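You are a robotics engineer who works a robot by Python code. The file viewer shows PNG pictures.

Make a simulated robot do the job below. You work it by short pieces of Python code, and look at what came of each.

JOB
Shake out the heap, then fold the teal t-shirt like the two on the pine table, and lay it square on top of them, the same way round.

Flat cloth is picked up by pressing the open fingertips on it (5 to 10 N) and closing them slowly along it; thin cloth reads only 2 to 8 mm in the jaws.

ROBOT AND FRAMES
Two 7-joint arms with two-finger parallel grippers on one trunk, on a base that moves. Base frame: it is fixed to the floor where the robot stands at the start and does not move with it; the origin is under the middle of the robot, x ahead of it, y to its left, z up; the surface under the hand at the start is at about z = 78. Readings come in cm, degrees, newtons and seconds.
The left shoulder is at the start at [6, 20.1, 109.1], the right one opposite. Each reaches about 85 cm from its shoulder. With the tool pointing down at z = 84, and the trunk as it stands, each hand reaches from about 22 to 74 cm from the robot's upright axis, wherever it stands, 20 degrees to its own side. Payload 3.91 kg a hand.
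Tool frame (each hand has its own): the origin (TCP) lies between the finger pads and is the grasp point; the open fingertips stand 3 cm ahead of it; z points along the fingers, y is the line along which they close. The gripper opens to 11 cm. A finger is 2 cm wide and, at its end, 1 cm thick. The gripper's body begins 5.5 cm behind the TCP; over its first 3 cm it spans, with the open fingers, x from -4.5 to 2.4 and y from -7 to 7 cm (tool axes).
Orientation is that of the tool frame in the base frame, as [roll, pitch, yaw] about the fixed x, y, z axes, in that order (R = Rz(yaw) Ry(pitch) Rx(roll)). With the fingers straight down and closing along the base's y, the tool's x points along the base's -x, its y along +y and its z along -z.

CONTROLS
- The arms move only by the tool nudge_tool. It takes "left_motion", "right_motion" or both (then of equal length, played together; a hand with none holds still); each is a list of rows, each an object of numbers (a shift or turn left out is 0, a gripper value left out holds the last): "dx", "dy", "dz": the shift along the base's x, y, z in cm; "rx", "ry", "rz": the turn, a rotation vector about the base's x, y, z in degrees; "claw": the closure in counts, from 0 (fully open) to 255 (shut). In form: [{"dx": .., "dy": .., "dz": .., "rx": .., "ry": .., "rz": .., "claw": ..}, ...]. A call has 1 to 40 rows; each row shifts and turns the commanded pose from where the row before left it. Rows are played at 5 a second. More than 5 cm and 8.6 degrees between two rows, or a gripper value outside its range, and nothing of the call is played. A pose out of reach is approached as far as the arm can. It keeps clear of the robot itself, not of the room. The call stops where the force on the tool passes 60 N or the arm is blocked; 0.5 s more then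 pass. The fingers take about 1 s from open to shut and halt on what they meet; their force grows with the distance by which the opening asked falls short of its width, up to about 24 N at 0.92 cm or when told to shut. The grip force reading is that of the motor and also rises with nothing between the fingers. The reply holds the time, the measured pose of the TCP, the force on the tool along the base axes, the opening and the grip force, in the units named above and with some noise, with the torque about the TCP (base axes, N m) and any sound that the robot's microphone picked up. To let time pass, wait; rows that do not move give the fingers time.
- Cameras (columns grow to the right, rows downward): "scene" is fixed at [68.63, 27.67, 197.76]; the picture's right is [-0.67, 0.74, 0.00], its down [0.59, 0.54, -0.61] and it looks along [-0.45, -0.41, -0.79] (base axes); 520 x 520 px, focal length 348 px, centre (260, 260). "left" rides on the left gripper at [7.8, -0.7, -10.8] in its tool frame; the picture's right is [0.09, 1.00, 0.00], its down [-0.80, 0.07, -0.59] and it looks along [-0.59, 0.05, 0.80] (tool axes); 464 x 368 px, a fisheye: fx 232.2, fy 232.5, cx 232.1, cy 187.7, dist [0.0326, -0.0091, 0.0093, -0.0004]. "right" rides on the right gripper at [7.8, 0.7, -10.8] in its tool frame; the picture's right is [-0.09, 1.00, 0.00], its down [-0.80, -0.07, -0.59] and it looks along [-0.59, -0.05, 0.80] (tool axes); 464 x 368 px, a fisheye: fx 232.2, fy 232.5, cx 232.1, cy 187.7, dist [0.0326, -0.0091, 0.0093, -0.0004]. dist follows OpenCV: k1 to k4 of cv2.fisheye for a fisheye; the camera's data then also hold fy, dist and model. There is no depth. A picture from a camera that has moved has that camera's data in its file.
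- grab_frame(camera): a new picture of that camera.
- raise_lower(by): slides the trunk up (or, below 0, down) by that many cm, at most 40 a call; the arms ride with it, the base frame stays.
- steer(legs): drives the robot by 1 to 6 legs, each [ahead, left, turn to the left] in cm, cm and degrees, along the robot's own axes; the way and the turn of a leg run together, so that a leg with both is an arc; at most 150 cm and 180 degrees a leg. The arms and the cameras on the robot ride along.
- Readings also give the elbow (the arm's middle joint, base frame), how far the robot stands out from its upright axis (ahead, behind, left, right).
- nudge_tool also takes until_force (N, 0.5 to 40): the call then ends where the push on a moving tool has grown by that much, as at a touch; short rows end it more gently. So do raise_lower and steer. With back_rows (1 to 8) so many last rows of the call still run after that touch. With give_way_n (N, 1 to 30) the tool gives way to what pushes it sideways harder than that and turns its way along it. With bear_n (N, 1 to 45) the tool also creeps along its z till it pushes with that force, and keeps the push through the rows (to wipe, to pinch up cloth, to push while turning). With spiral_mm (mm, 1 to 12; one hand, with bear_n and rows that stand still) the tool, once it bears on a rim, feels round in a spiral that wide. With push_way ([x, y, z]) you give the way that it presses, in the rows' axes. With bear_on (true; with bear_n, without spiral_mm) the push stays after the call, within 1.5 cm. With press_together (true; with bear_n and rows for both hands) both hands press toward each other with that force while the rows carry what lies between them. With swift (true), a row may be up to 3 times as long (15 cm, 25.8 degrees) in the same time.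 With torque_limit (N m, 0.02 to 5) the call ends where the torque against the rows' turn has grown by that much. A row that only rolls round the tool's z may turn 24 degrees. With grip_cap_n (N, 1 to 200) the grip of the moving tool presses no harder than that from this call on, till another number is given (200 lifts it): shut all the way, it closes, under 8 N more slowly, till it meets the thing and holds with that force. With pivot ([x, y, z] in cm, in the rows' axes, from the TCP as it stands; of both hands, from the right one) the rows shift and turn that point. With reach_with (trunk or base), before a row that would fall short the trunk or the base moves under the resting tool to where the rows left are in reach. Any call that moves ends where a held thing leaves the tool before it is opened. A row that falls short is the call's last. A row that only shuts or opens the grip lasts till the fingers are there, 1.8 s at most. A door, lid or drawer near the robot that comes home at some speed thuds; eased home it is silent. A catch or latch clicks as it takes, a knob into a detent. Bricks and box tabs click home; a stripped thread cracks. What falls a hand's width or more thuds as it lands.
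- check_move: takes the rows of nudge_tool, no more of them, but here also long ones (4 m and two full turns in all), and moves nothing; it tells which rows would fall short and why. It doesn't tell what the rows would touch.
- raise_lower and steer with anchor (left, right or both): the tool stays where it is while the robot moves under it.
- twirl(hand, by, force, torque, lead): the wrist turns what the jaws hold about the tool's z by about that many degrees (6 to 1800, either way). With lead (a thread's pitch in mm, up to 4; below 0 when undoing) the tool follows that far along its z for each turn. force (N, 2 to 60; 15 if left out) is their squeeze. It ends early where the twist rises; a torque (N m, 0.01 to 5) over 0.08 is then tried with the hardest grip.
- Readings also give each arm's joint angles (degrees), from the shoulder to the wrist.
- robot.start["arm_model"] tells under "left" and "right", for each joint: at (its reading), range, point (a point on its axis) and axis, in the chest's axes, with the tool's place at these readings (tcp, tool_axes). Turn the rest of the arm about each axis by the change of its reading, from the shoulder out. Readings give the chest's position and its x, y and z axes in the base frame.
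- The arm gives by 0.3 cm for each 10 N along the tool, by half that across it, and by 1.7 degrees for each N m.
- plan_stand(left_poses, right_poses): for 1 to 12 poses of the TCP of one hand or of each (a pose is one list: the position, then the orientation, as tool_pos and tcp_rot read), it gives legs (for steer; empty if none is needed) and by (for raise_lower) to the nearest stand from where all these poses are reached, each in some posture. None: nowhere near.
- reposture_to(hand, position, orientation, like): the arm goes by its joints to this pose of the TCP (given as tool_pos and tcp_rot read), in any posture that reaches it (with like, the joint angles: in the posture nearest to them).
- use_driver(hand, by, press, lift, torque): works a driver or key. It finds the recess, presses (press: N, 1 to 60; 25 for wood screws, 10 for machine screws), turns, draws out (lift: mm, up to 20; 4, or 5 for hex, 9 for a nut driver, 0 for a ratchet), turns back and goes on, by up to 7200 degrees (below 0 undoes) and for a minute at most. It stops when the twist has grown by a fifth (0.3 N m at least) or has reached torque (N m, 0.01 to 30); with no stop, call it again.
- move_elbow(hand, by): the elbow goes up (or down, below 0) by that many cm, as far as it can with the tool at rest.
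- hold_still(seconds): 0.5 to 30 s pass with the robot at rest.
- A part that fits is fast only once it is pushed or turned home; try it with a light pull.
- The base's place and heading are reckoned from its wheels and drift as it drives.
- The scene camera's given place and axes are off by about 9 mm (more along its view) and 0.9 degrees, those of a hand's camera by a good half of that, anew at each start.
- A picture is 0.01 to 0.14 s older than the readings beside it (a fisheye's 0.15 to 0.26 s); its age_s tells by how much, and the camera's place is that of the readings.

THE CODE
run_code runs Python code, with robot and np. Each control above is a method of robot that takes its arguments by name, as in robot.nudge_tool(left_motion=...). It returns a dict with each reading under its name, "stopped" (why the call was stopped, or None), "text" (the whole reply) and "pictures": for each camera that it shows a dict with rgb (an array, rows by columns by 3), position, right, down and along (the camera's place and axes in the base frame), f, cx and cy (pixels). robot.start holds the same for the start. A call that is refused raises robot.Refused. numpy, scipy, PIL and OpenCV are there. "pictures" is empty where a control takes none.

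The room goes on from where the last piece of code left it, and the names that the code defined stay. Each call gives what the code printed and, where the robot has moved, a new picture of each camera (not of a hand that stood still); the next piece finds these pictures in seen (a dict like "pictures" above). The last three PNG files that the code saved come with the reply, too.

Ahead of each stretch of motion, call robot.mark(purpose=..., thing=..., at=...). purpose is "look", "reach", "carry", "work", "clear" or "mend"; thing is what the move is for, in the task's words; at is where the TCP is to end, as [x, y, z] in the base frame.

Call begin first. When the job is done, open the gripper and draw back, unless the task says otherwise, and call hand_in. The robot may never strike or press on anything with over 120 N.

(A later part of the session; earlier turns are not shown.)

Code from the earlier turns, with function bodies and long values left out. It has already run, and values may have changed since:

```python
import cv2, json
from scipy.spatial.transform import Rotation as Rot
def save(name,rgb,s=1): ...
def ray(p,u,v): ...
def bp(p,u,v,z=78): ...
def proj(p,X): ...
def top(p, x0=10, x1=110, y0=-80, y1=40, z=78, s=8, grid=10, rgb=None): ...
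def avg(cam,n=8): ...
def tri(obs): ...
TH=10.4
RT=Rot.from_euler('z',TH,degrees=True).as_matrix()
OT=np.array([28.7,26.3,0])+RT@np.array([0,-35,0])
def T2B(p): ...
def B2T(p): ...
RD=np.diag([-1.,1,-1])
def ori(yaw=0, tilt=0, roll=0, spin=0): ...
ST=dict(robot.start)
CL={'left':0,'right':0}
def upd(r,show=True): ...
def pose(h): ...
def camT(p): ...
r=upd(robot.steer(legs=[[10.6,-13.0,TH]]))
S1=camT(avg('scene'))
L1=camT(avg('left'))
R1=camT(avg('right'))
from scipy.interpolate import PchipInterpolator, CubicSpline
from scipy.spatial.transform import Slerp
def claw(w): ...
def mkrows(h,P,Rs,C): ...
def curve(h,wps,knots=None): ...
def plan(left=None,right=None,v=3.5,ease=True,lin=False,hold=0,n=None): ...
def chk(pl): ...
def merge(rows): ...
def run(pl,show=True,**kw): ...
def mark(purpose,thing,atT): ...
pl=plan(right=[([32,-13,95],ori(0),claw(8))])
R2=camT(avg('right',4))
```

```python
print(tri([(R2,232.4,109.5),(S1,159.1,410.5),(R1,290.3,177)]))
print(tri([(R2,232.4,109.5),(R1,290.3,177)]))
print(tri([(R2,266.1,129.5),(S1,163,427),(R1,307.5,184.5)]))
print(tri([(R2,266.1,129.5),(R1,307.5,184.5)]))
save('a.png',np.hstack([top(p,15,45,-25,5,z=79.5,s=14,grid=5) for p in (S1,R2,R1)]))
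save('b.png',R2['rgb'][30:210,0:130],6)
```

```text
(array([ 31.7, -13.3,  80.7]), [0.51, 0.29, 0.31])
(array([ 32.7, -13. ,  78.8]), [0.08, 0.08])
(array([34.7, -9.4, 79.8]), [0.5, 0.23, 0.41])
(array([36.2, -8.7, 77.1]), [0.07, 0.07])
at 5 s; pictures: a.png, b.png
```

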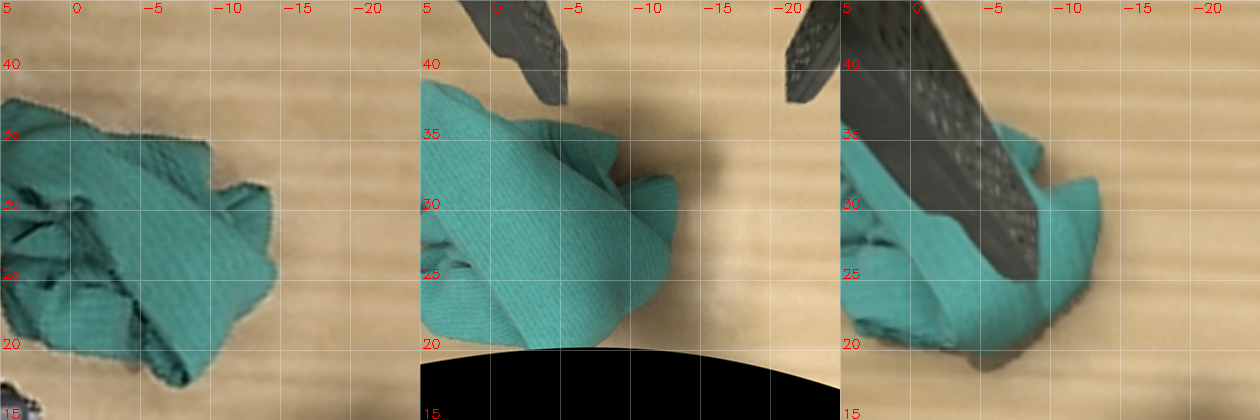

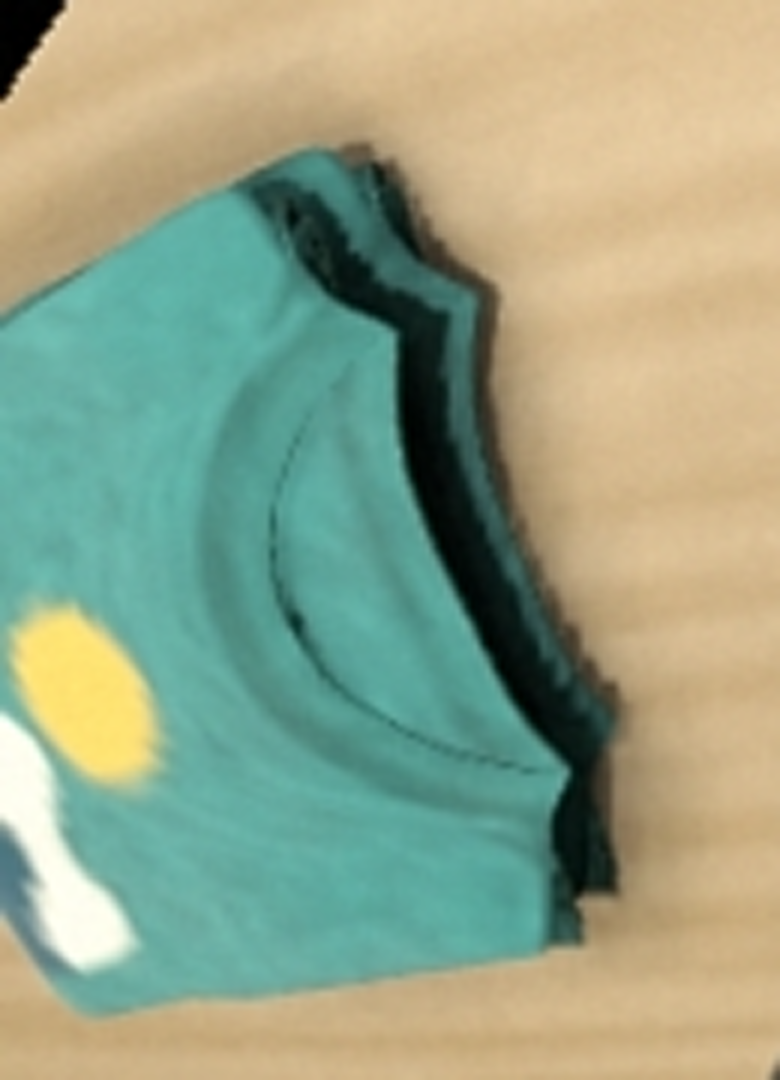

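```python
run(plan(right=[([30.9,-12.6,82.4],ori(0),claw(5))],v=3),until_force=None) if False else None
run(plan(right=[([30.9,-12.6,82.4],ori(0),claw(5))],v=3))
def closing(w0,step=0.8):
    ws=list(np.arange(w0-step,1.4,-step))
    return [dict(claw=claw(w)) for w in ws]+[dict(claw=255),dict(claw=255)]
rows=[dict(claw=claw(5))]*2+closing(5)
r=run({'right_motion':rows},bear_n=7)
```

```text
t 6.9 stopped None
  left T [ 22.4  18.5 109.6] z [-0. -0. -1.] y [-0.  1. -0.] F [0.0, 0.0, 0.2] w 11.0 gf 0.0 q [-14.4, 21.4, -1.2, 92.0, -20.0, 72.4, 20.3]
  right T [ 30.9 -12.6  82.4] z [-0. -0. -1.] y [-0.  1. -0.] F [0.2, 0.1, 1.1] w 4.91 gf 0.0 q [-8.4, 60.8, -5.0, 81.3, -23.6, 42.6, 24.0]
  >> ["right joints allow a turn about the tool's z of: [200.0, -220.0]"]
t 9.8 stopped None
  left T [ 22.4  18.5 109.6] z [-0. -0. -1.] y [-0.  1. -0.] F [-0.1, -0.1, 0.2] w 11.0 gf 0.1 q [-14.4, 21.5, -1.2, 91.9, -20.0, 72.4, 20.3]
  right T [ 30.9 -12.6  81.6] z [-0. -0. -1.] y [-0.  1. -0.] F [-0.2, -1.9, 7.1] w 0.33 gf 20.5 q [-8.2, 61.9, -5.2, 81.0, -23.7, 41.7, 24.1]
  >> ["right joints allow a turn about the tool's z of: [200.0, -220.0]"]
at 10 s; pictures: scene, right
```

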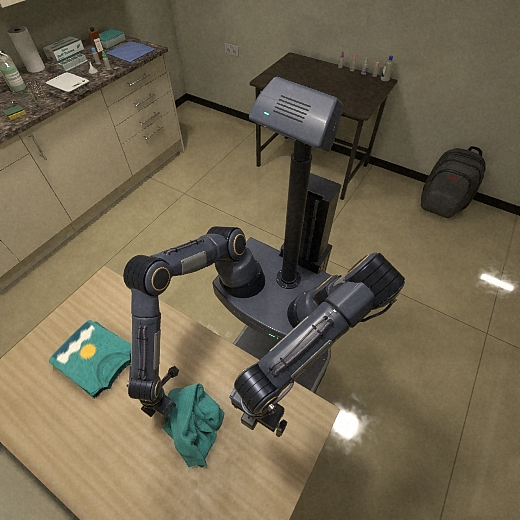

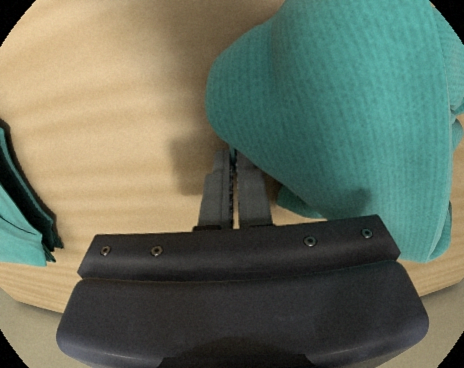

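```python
pl=plan(right=[([30.5,-12,92],ori(0)),([28,-9,118],ori(10,25)),([25,-7,148],ori(20,65))],v=3.5)
chk(pl)
mark('work','shake out the teal t-shirt',[25,-7,148])
r=run(pl)
S=camT(avg('scene',4));save('a.png',S['rgb'][230:500,60:330],4)
```

```text
22 rows: every row is in reach
t 18.4 stopped None
  left T [ 22.4  18.5 109.6] z [-0. -0. -1.] y [-0.  1. -0.] F [-0.1, 0.1, 0.0] w 11.0 gf 0.1 q [-14.3, 21.6, -1.2, 91.8, -20.0, 72.4, 20.3]
  right T [ 25.   -7.  147.7] z [ 0.85  0.31 -0.42] y [-0.34  0.94  0.  ] F [-0.3, -0.2, 0.1] w 0.31 gf 20.4 q [-35.2, 5.8, 7.0, 68.0, -34.8, 55.8, 16.6]
  >> ["right joints allow a turn about the tool's z of: [150.0, -190.0]"]
at 19 s; pictures: scene, right, a.png
```

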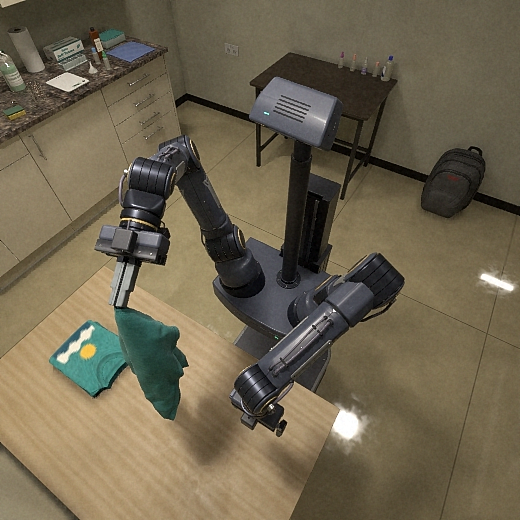

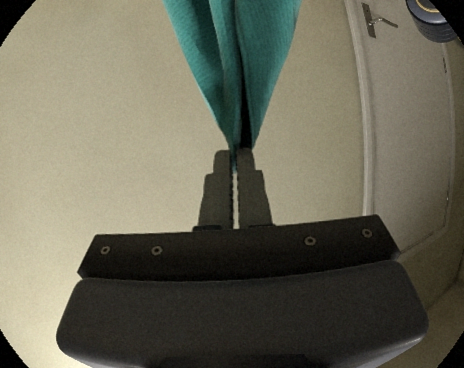

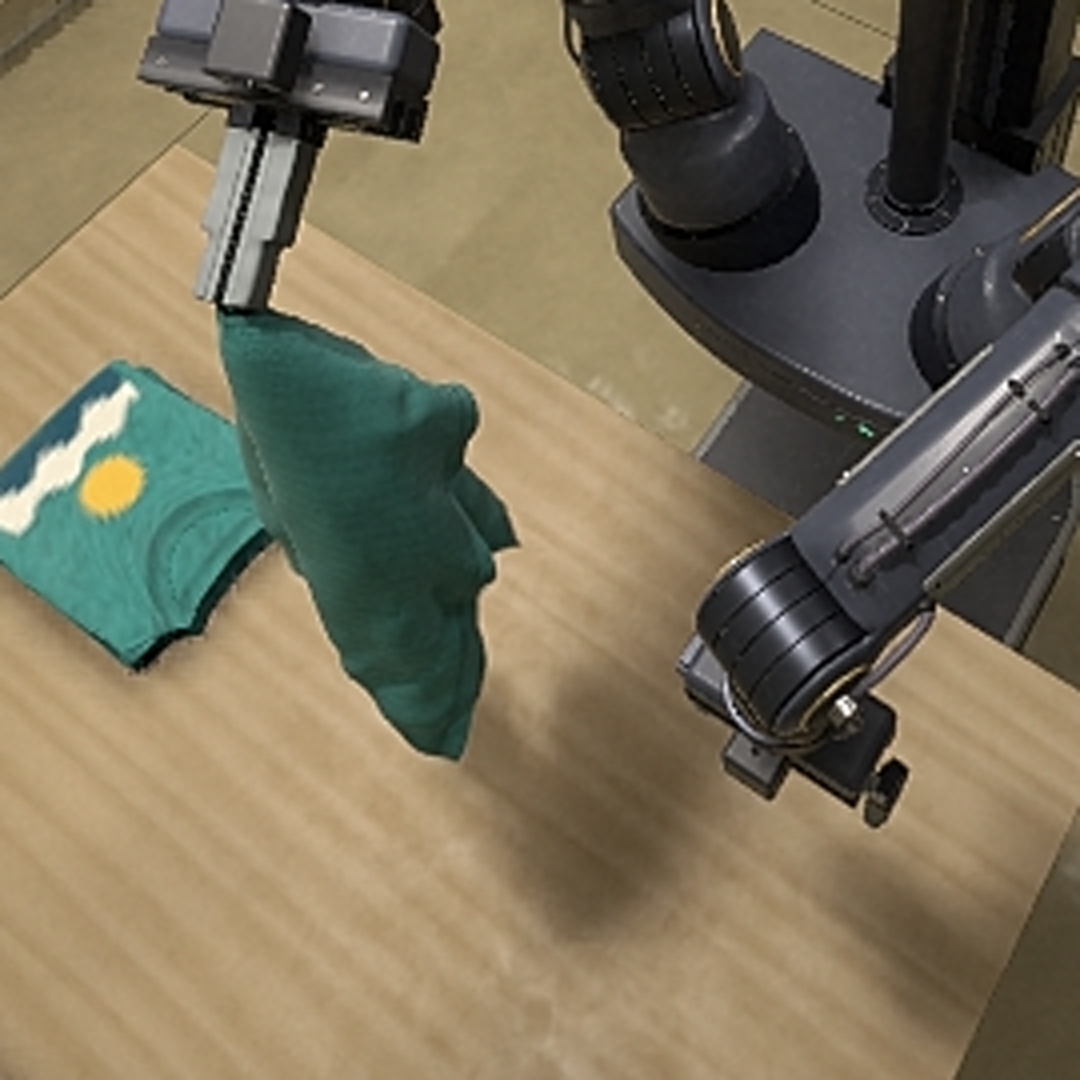

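```python
L=camT(avg('left',4));Rr=camT(avg('right',4))
save('b.png',L['rgb'],2)
save('c.png',Rr['rgb'][0:200,140:340],5)
print(S['position'],pose('right'))
for z in (150,140,130,120,110,100,95,90,85): print(z,((proj(S,[27.5,-6.1,z])[0]-[60,230]+.5)*4).round())
```

```text
[ 39.52132006  29.13936345 197.76      ] (array([ 25.03331239,  -6.97863946, 147.72      ]), array([[-0.39663993, -0.33992104,  0.85271945],
       [-0.14123712,  0.9404514 ,  0.30919775],
       [-0.90704401,  0.00220453, -0.42103004]]))
150 [211. 276.]
140 [285. 390.]
130 [343. 479.]
120 [389. 550.]
110 [426. 608.]
100 [458. 656.]
95 [472. 677.]
90 [484. 697.]
85 [496. 715.]
at 21 s; pictures: b.png, c.png
```

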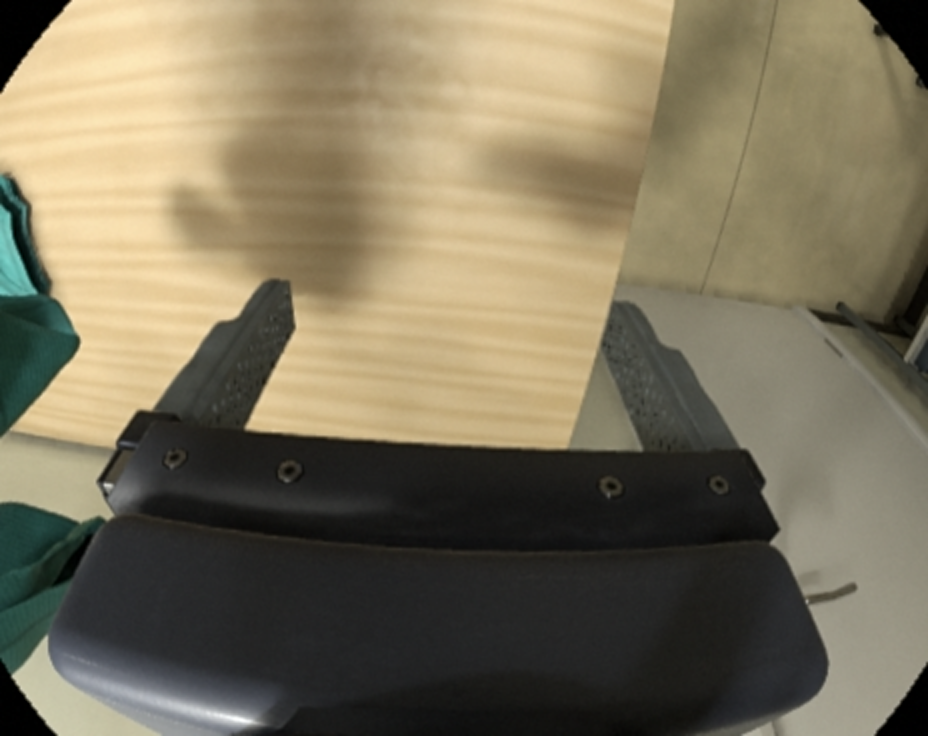

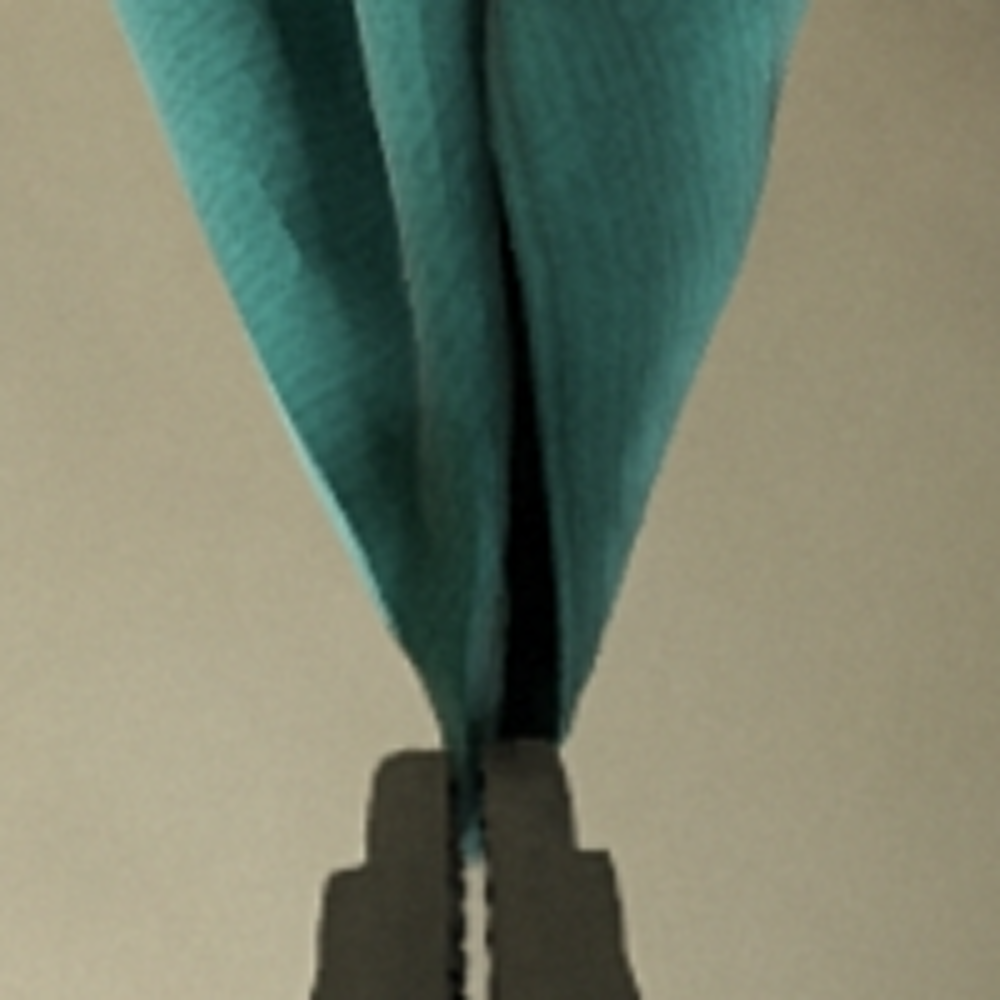

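```python
def rowT(dX=0,dY=0,dZ=0,c=None):
    d=RT@np.array([dX,dY,dZ],float);r=dict(dx=float(d[0]),dy=float(d[1]),dz=float(d[2]))
    if c is not None:r['claw']=c
    return r
rows=[]
for i in range(2): rows+=[rowT(0,0,-12,255),rowT(c=255),rowT(0,0,12,255),rowT(c=255)]
mark('work','shake out the teal t-shirt',[25,-7,148])
r=run({'right_motion':rows},swift=True)
pl=plan(left=[([18,24,121],ori(-65,65),claw(8))],v=4)
chk(pl)
if ST['right_grip_width']>0.15:
    mark('reach','second corner of the teal t-shirt',[18,24,121])
    r=run(pl)
    L=camT(avg('left',4));S=camT(avg('scene',4))
    save('a.png',S['rgb'][230:500,60:330],4);save('b.png',L['rgb'][::-1,::-1][100:368,80:384].copy(),4)
```

```text
t 23.9 stopped None
  left T [ 22.3  18.4 109.6] z [-0. -0. -1.] y [-0.  1. -0.] F [-0.2, 0.0, 0.2] w 11.0 gf 0.1 q [-14.3, 21.6, -1.2, 91.8, -20.0, 72.4, 20.3]
  right T [ 24.9  -7.  147.7] z [ 0.85  0.31 -0.42] y [-0.34  0.94  0.  ] F [-0.5, -0.3, 0.4] w 0.31 gf 20.2 q [-33.8, 5.6, 8.6, 68.1, -35.1, 55.9, 16.8]
  >> ["right joints allow a turn about the tool's z of: [150.0, -190.0]"]
15 rows: every row is in reach
t 28.3 stopped None
  left T [ 17.9  23.9 121. ] z [ 0.39 -0.82 -0.42] y [0.91 0.42 0.  ] F [0.3, 0.0, 0.0] w 7.9 gf 0.1 q [9.1, -0.5, -13.5, 104.6, 48.9, 73.9, -106.3]
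  right T [ 25.   -7.  147.7] z [ 0.85  0.31 -0.42] y [-0.34  0.94  0.  ] F [-0.6, -0.4, 0.4] w 0.31 gf 20.3 q [-33.7, 5.8, 8.6, 68.0, -35.0, 55.8, 16.6]
  >> ["left joints allow a turn about the tool's z of: [60.0, -270.0]"]
at 28 s; pictures: scene, left, a.png, b.png
```

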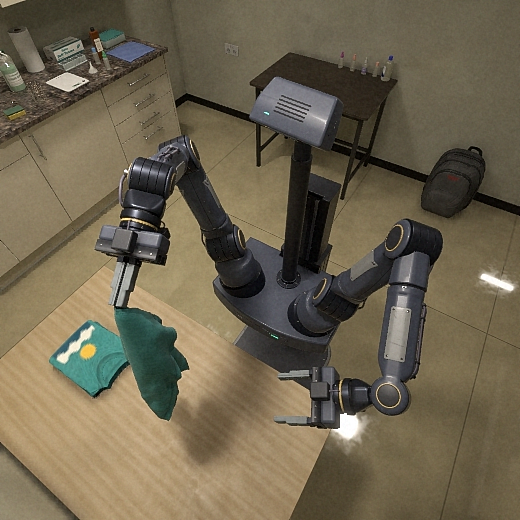

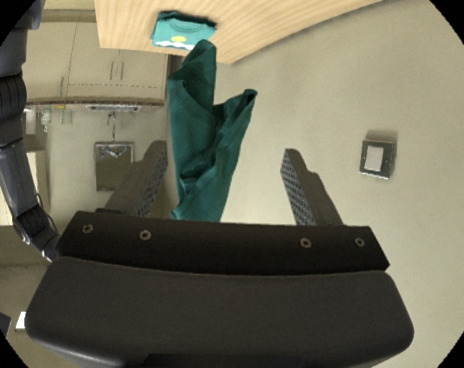

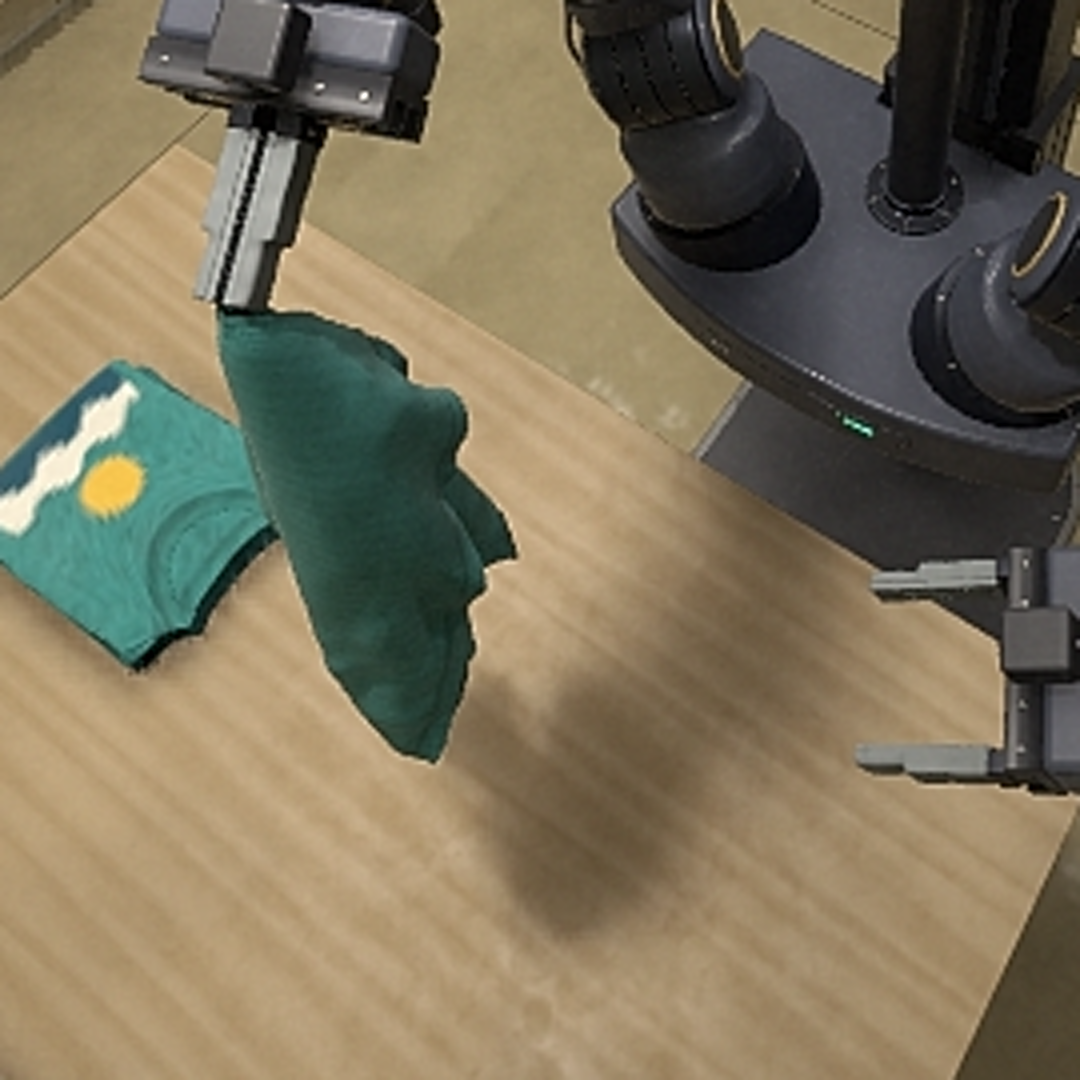

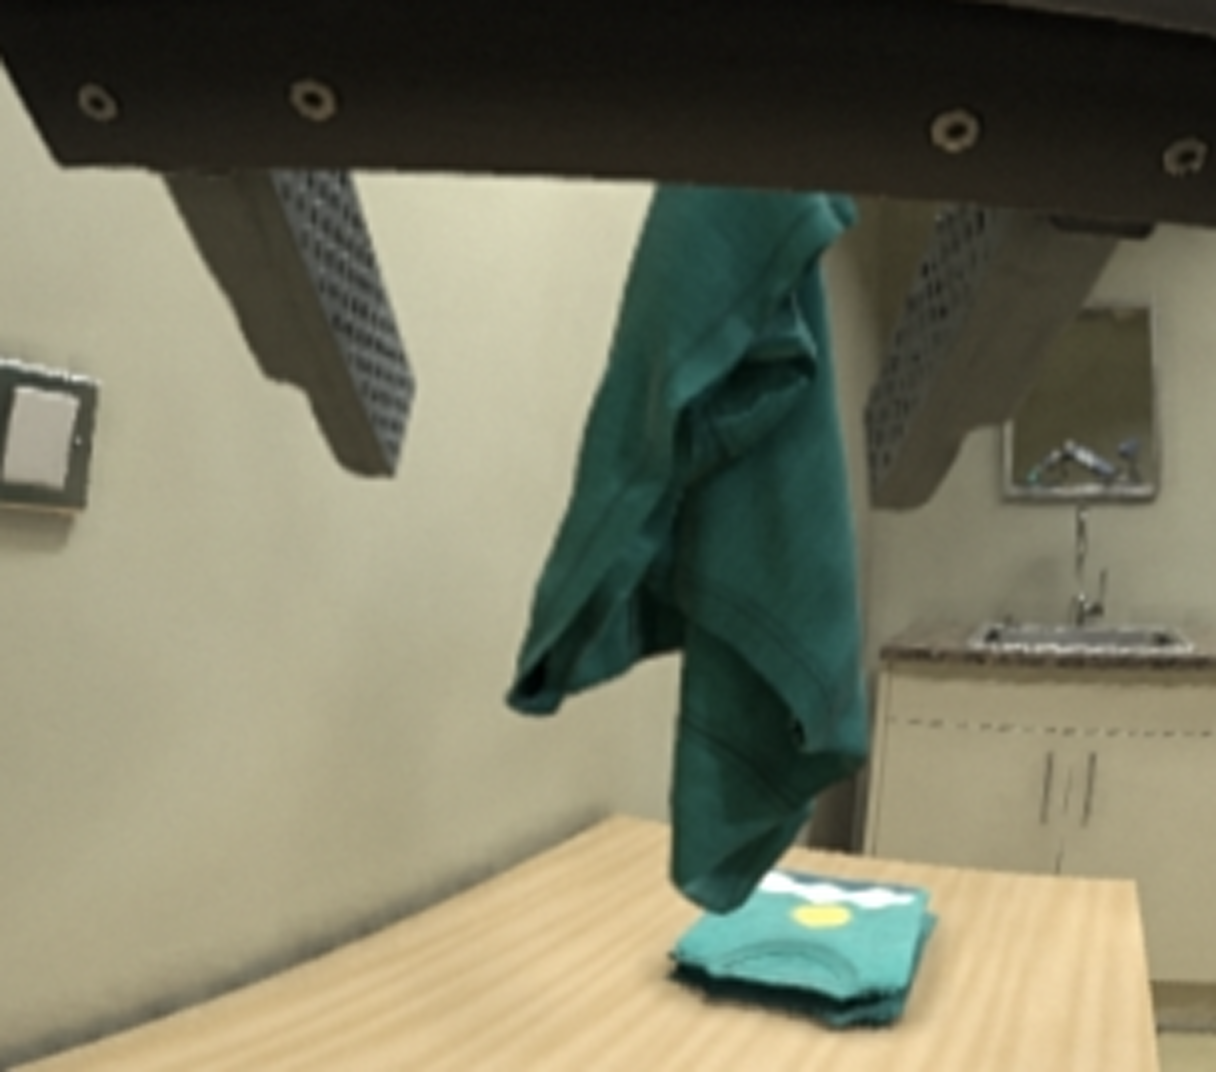

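```python
L=camT(avg('left',12));S=camT(avg('scene',8))
def enh(a,lo=0,hi=130):
    return (np.clip((a.astype(float)-lo)/(hi-lo),0,1)**.9*255).astype(np.uint8)
save('a.png',enh(L['rgb'][30:230,155:270][::-1,::-1].copy()),6)
save('b.png',enh(S['rgb'][295:430,105:200]),8)
def Lp(x,y): return (463-(80+(x+.5)/4-.5),367-(100+(y+.5)/4-.5))
def Sp(x,y): return (60+(x+.5)/4-.5,230+(y+.5)/4-.5)
print('hem corner',tri([(L,*Lp(515,702)),(S,*Sp(437,760))]))
print('lowest',tri([(L,*Lp(720,910)),(S,*Sp(515,555))]))
print('x',tri([(L,*Lp(862,760)),(S,*Sp(515,555))]))
print('bump',tri([(L,*Lp(855,210)),(S,*Sp(462,400))]))
```

```text
hem corner (array([3.380e+01, 1.000e-01, 1.093e+02]), [0.15, 0.15])
lowest (array([ 22.5,  -5.4, 100.9]), [2.64, 2.64])
x (array([ 20.3,  -4.8, 107.6]), [1.18, 1.18])
bump (array([ 20.8,  -3.1, 131.7]), [0.52, 0.52])
at 28 s; pictures: a.png, b.png
```

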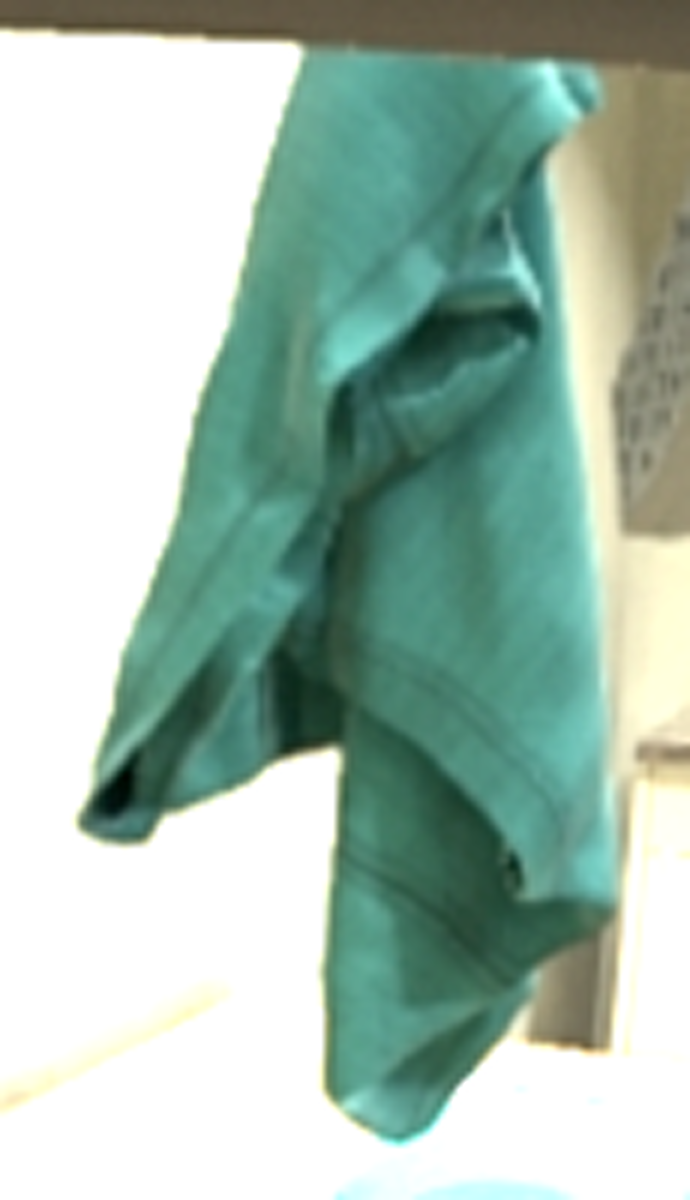

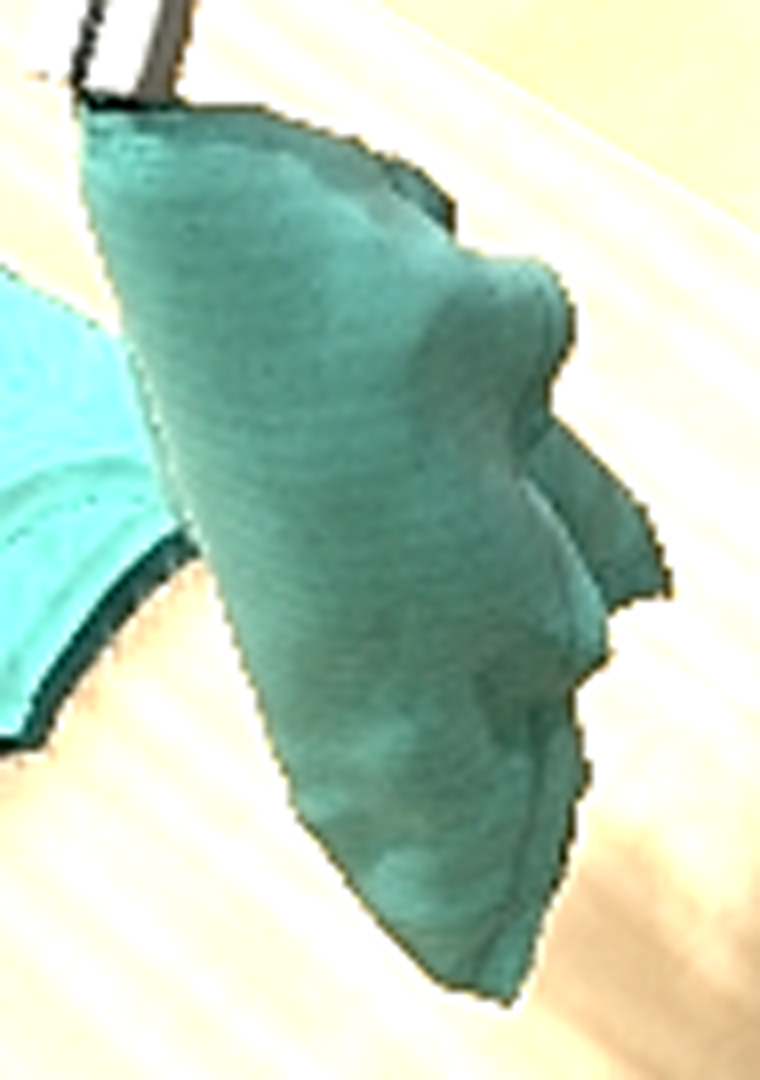

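```python
def avgf(cam,n=24):
    fs=[robot.grab_frame(camera=cam)['pictures'][cam] for i in range(n)]
    p=camT(fs[-1]);p['f32']=np.mean([f['rgb'].astype(np.float32) for f in fs],0);p['rgb']=p['f32'].round().astype(np.uint8);return p
def det(a,s=6,sig=4,gain=4):
    g=np.log(a[...,1].astype(np.float32)+5)
    m=((a[...,1].astype(float)>a[...,0]*1.25)).astype(np.float32)
    b=cv2.GaussianBlur(g*m,(0,0),sig)/(cv2.GaussianBlur(m,(0,0),sig)+1e-4)
    o=np.clip(.55+(g-b)*gain*.5,0,1)*m+(1-m)*.95
    return np.dstack([(np.clip(cv2.resize(o,None,fx=s,fy=s,interpolation=cv2.INTER_LANCZOS4),0,1)*255).astype(np.uint8)]*3)
L=avgf('left');S=avgf('scene',12);Rr=avgf('right',12)
save('a.png',det(L['f32'][30:230,160:265][::-1,::-1].copy(),7,3,4))
save('b.png',det(S['f32'][295:430,105:200],8,3,4))
save('c.png',det(Rr['f32'][0:175,150:320],6,5,4))
for Y in (0,-5,-10,-15):
    d=ray(L,*Lp(720,910));print((L['position']+d*(Y-L['position'][1])/d[1]).round(1))
```

```text
[ 23.3   0.  102. ]
[25.  -5.  99.7]
[ 26.6 -10.   97.3]
[ 28.2 -15.   95. ]
at 28 s; pictures: a.png, b.png, c.png
```

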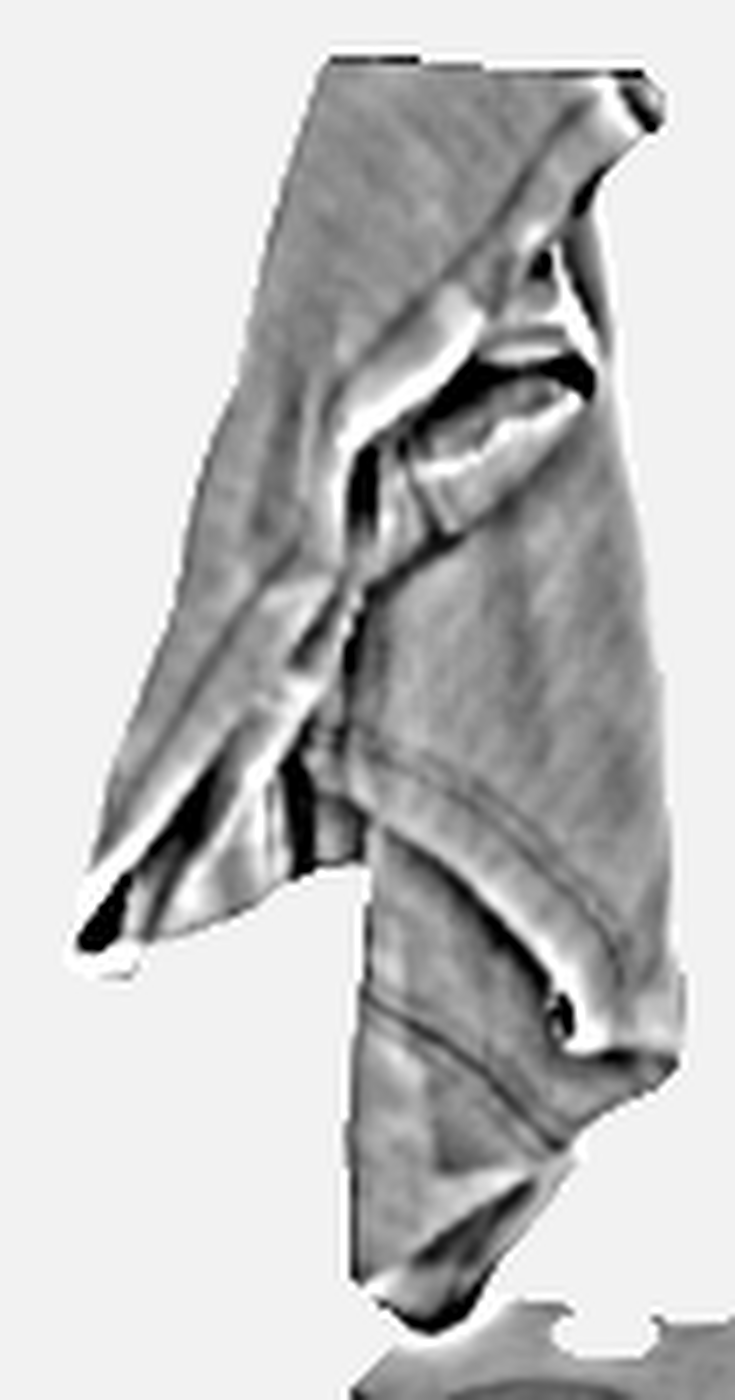

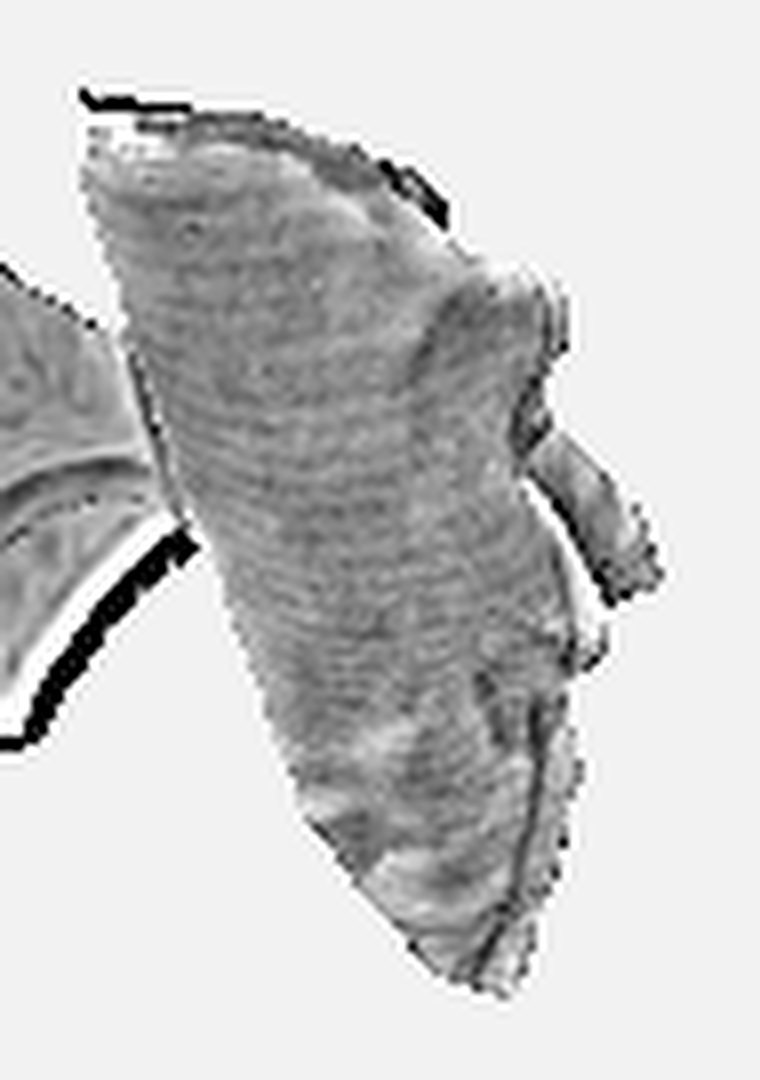

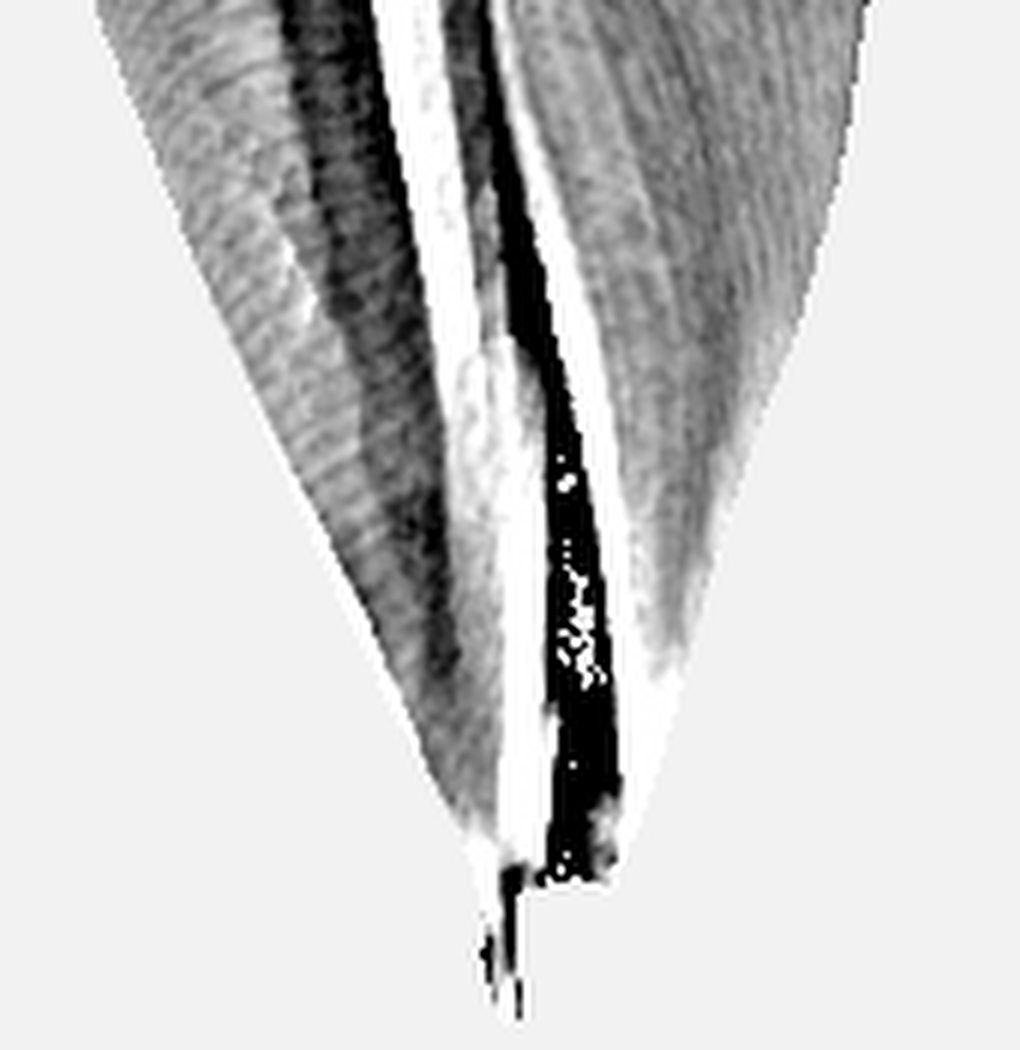

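```python
def epi(pa,ua,pb,zs):
    d=ray(pa,*ua);o=pa['position']
    return [(o+d*(z-o[2])/d[2]) for z in zs]
im=cv2.resize(enh(L['rgb'][::-1,::-1][100:368,80:384].copy(),0,200),None,fx=4,fy=4,interpolation=cv2.INTER_CUBIC)
def toLp(q): return (int(((463-q[0])-80+.5)*4),int(((367-q[1])-100+.5)*4))
for name,sp,col in [('tip',(437,762),(255,0,0)),('side1',(400,748),(0,0,255)),('side2',(330,665),(255,0,255)),('hem1',(470,660),(255,255,0)),('hem2',(484,572),(255,128,0))]:
    for X in epi(S,Sp(*sp),L,range(104,128,2)):
        q=toLp(proj(L,X)[0]);cv2.circle(im,q,2,col,-1)
        if int(round(X[2]))%4==0: cv2.putText(im,str(int(round(X[2]))),(q[0]+3,q[1]),0,.33,col,1)
    print(name,[tuple(x.round(1)) for x in epi(S,Sp(*sp),L,(108,112,116,120,124))])
save('a.png',im[250:850,400:900],2)
```

```text
tip [(np.float64(33.9), np.float64(-0.2), np.float64(108.0)), (np.float64(34.2), np.float64(1.1), np.float64(112.0)), (np.float64(34.4), np.float64(2.4), np.float64(116.0)), (np.float64(34.7), np.float64(3.8), np.float64(120.0)), (np.float64(34.9), np.float64(5.1), np.float64(124.0))]
side1 [(np.float64(34.5), np.float64(-2.6), np.float64(108.0)), (np.float64(34.7), np.float64(-1.2), np.float64(112.0)), (np.float64(34.9), np.float64(0.2), np.float64(116.0)), (np.float64(35.2), np.float64(1.7), np.float64(120.0)), (np.float64(35.4), np.float64(3.1), np.float64(124.0))]
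side2 [(np.float64(33.1), np.float64(-9.6), np.float64(108.0)), (np.float64(33.4), np.float64(-7.9), np.float64(112.0)), (np.float64(33.7), np.float64(-6.1), np.float64(116.0)), (np.float64(34.0), np.float64(-4.4), np.float64(120.0)), (np.float64(34.3), np.float64(-2.7), np.float64(124.0))]
hem1 [(np.float64(28.3), np.float64(-2.4), np.float64(108.0)), (np.float64(28.8), np.float64(-1.0), np.float64(112.0)), (np.float64(29.3), np.float64(0.4), np.float64(116.0)), (np.float64(29.8), np.float64(1.8), np.float64(120.0)), (np.float64(30.3), np.float64(3.3), np.float64(124.0))]
hem2 [(np.float64(23.5), np.float64(-5.2), np.float64(108.0)), (np.float64(24.2), np.float64(-3.7), np.float64(112.0)), (np.float64(24.9), np.float64(-2.2), np.float64(116.0)), (np.float64(25.6), np.float64(-0.6), np.float64(120.0)), (np.float64(26.3), np.float64(0.9), np.float64(124.0))]
at 28 s; pictures: a.png
```

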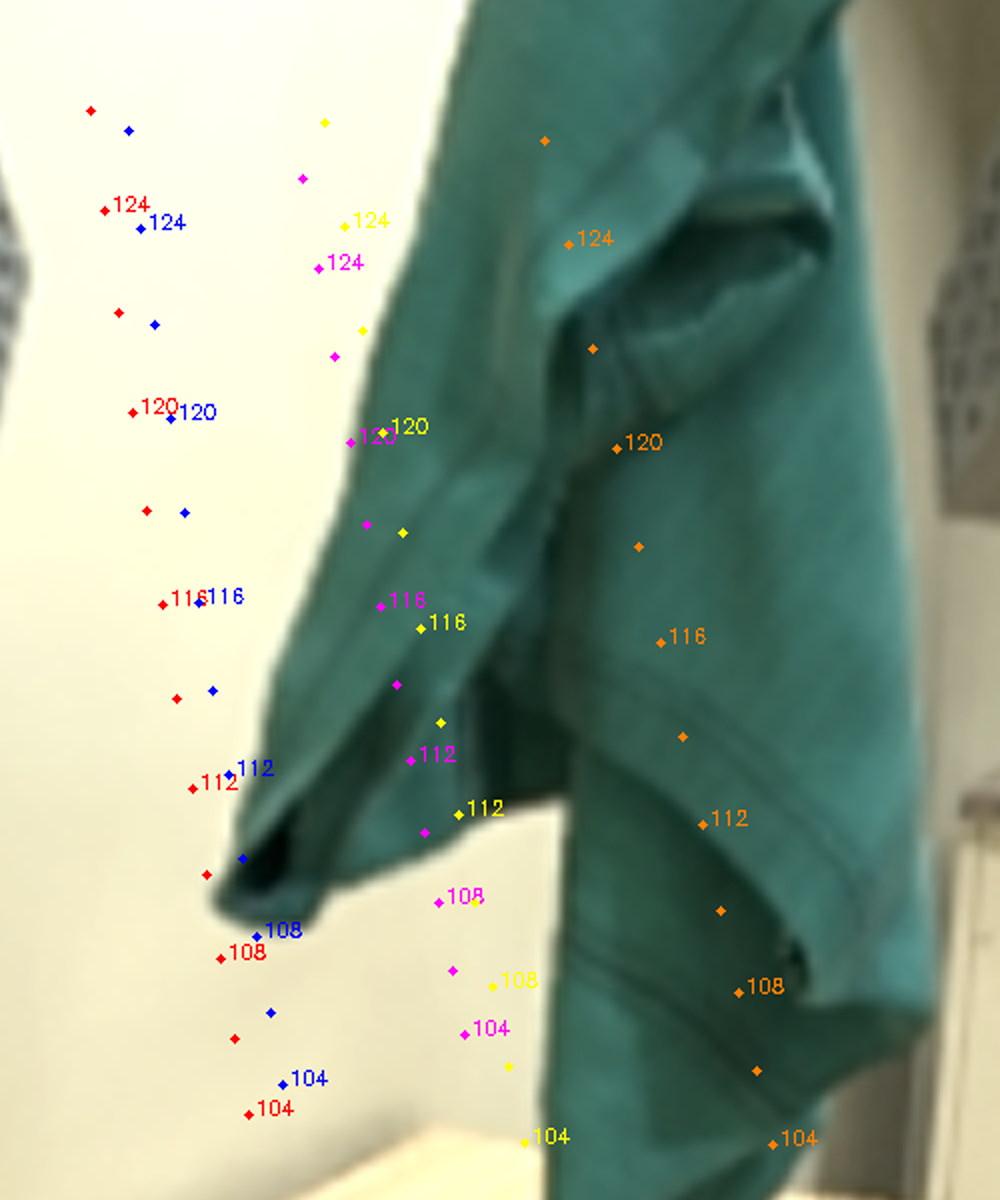

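```python
def oriv(z,y):
    z=np.array(z,float);z/=np.linalg.norm(z);y=np.array(y,float);y-=z*(y@z);y/=np.linalg.norm(y);return np.stack([np.cross(y,z),y,z],1)
Rg=oriv([0.25,-0.95,-0.2],[0.87,0.15,0.42]);print(Rg.round(2))
G=np.array([32.9,-0.2,110.6])
pl=plan(left=[(G-9*Rg[:,2],Rg,claw(6))],v=3)
chk(plan(left=[(G-9*Rg[:,2],Rg,claw(6)),(G,Rg)],v=3))
mark('reach','hem corner of the teal t-shirt',G)
r=run(pl)
L3=avgf('left',8);S=avgf('scene',4)
save('a.png',enh(L3['rgb'][0:240,100:370][::-1,::-1].copy(),0,190),4)
save('b.png',S['rgb'][290:490,100:300],5)
```

```text
[[ 0.38  0.89  0.25]
 [ 0.28  0.14 -0.95]
 [-0.88  0.43 -0.2 ]]
13 rows: every row is in reach
t 30.7 stopped None
  left T [ 30.7   8.3 112.4] z [ 0.24 -0.95 -0.2 ] y [0.9  0.14 0.42] F [0.5, 0.3, -0.1] w 6.01 gf 0.0 q [4.6, 33.1, -0.7, 93.9, 70.1, 63.9, -150.6]
  right T [ 25.   -7.  147.7] z [ 0.85  0.31 -0.42] y [-0.34  0.94  0.  ] F [-0.5, -0.4, 0.5] w 0.31 gf 20.2 q [-33.8, 5.6, 8.6, 68.1, -35.1, 55.9, 16.8]
  >> ["left joints allow a turn about the tool's z of: [20.0, -320.0]"]
at 31 s; pictures: scene, left, a.png, b.png
```

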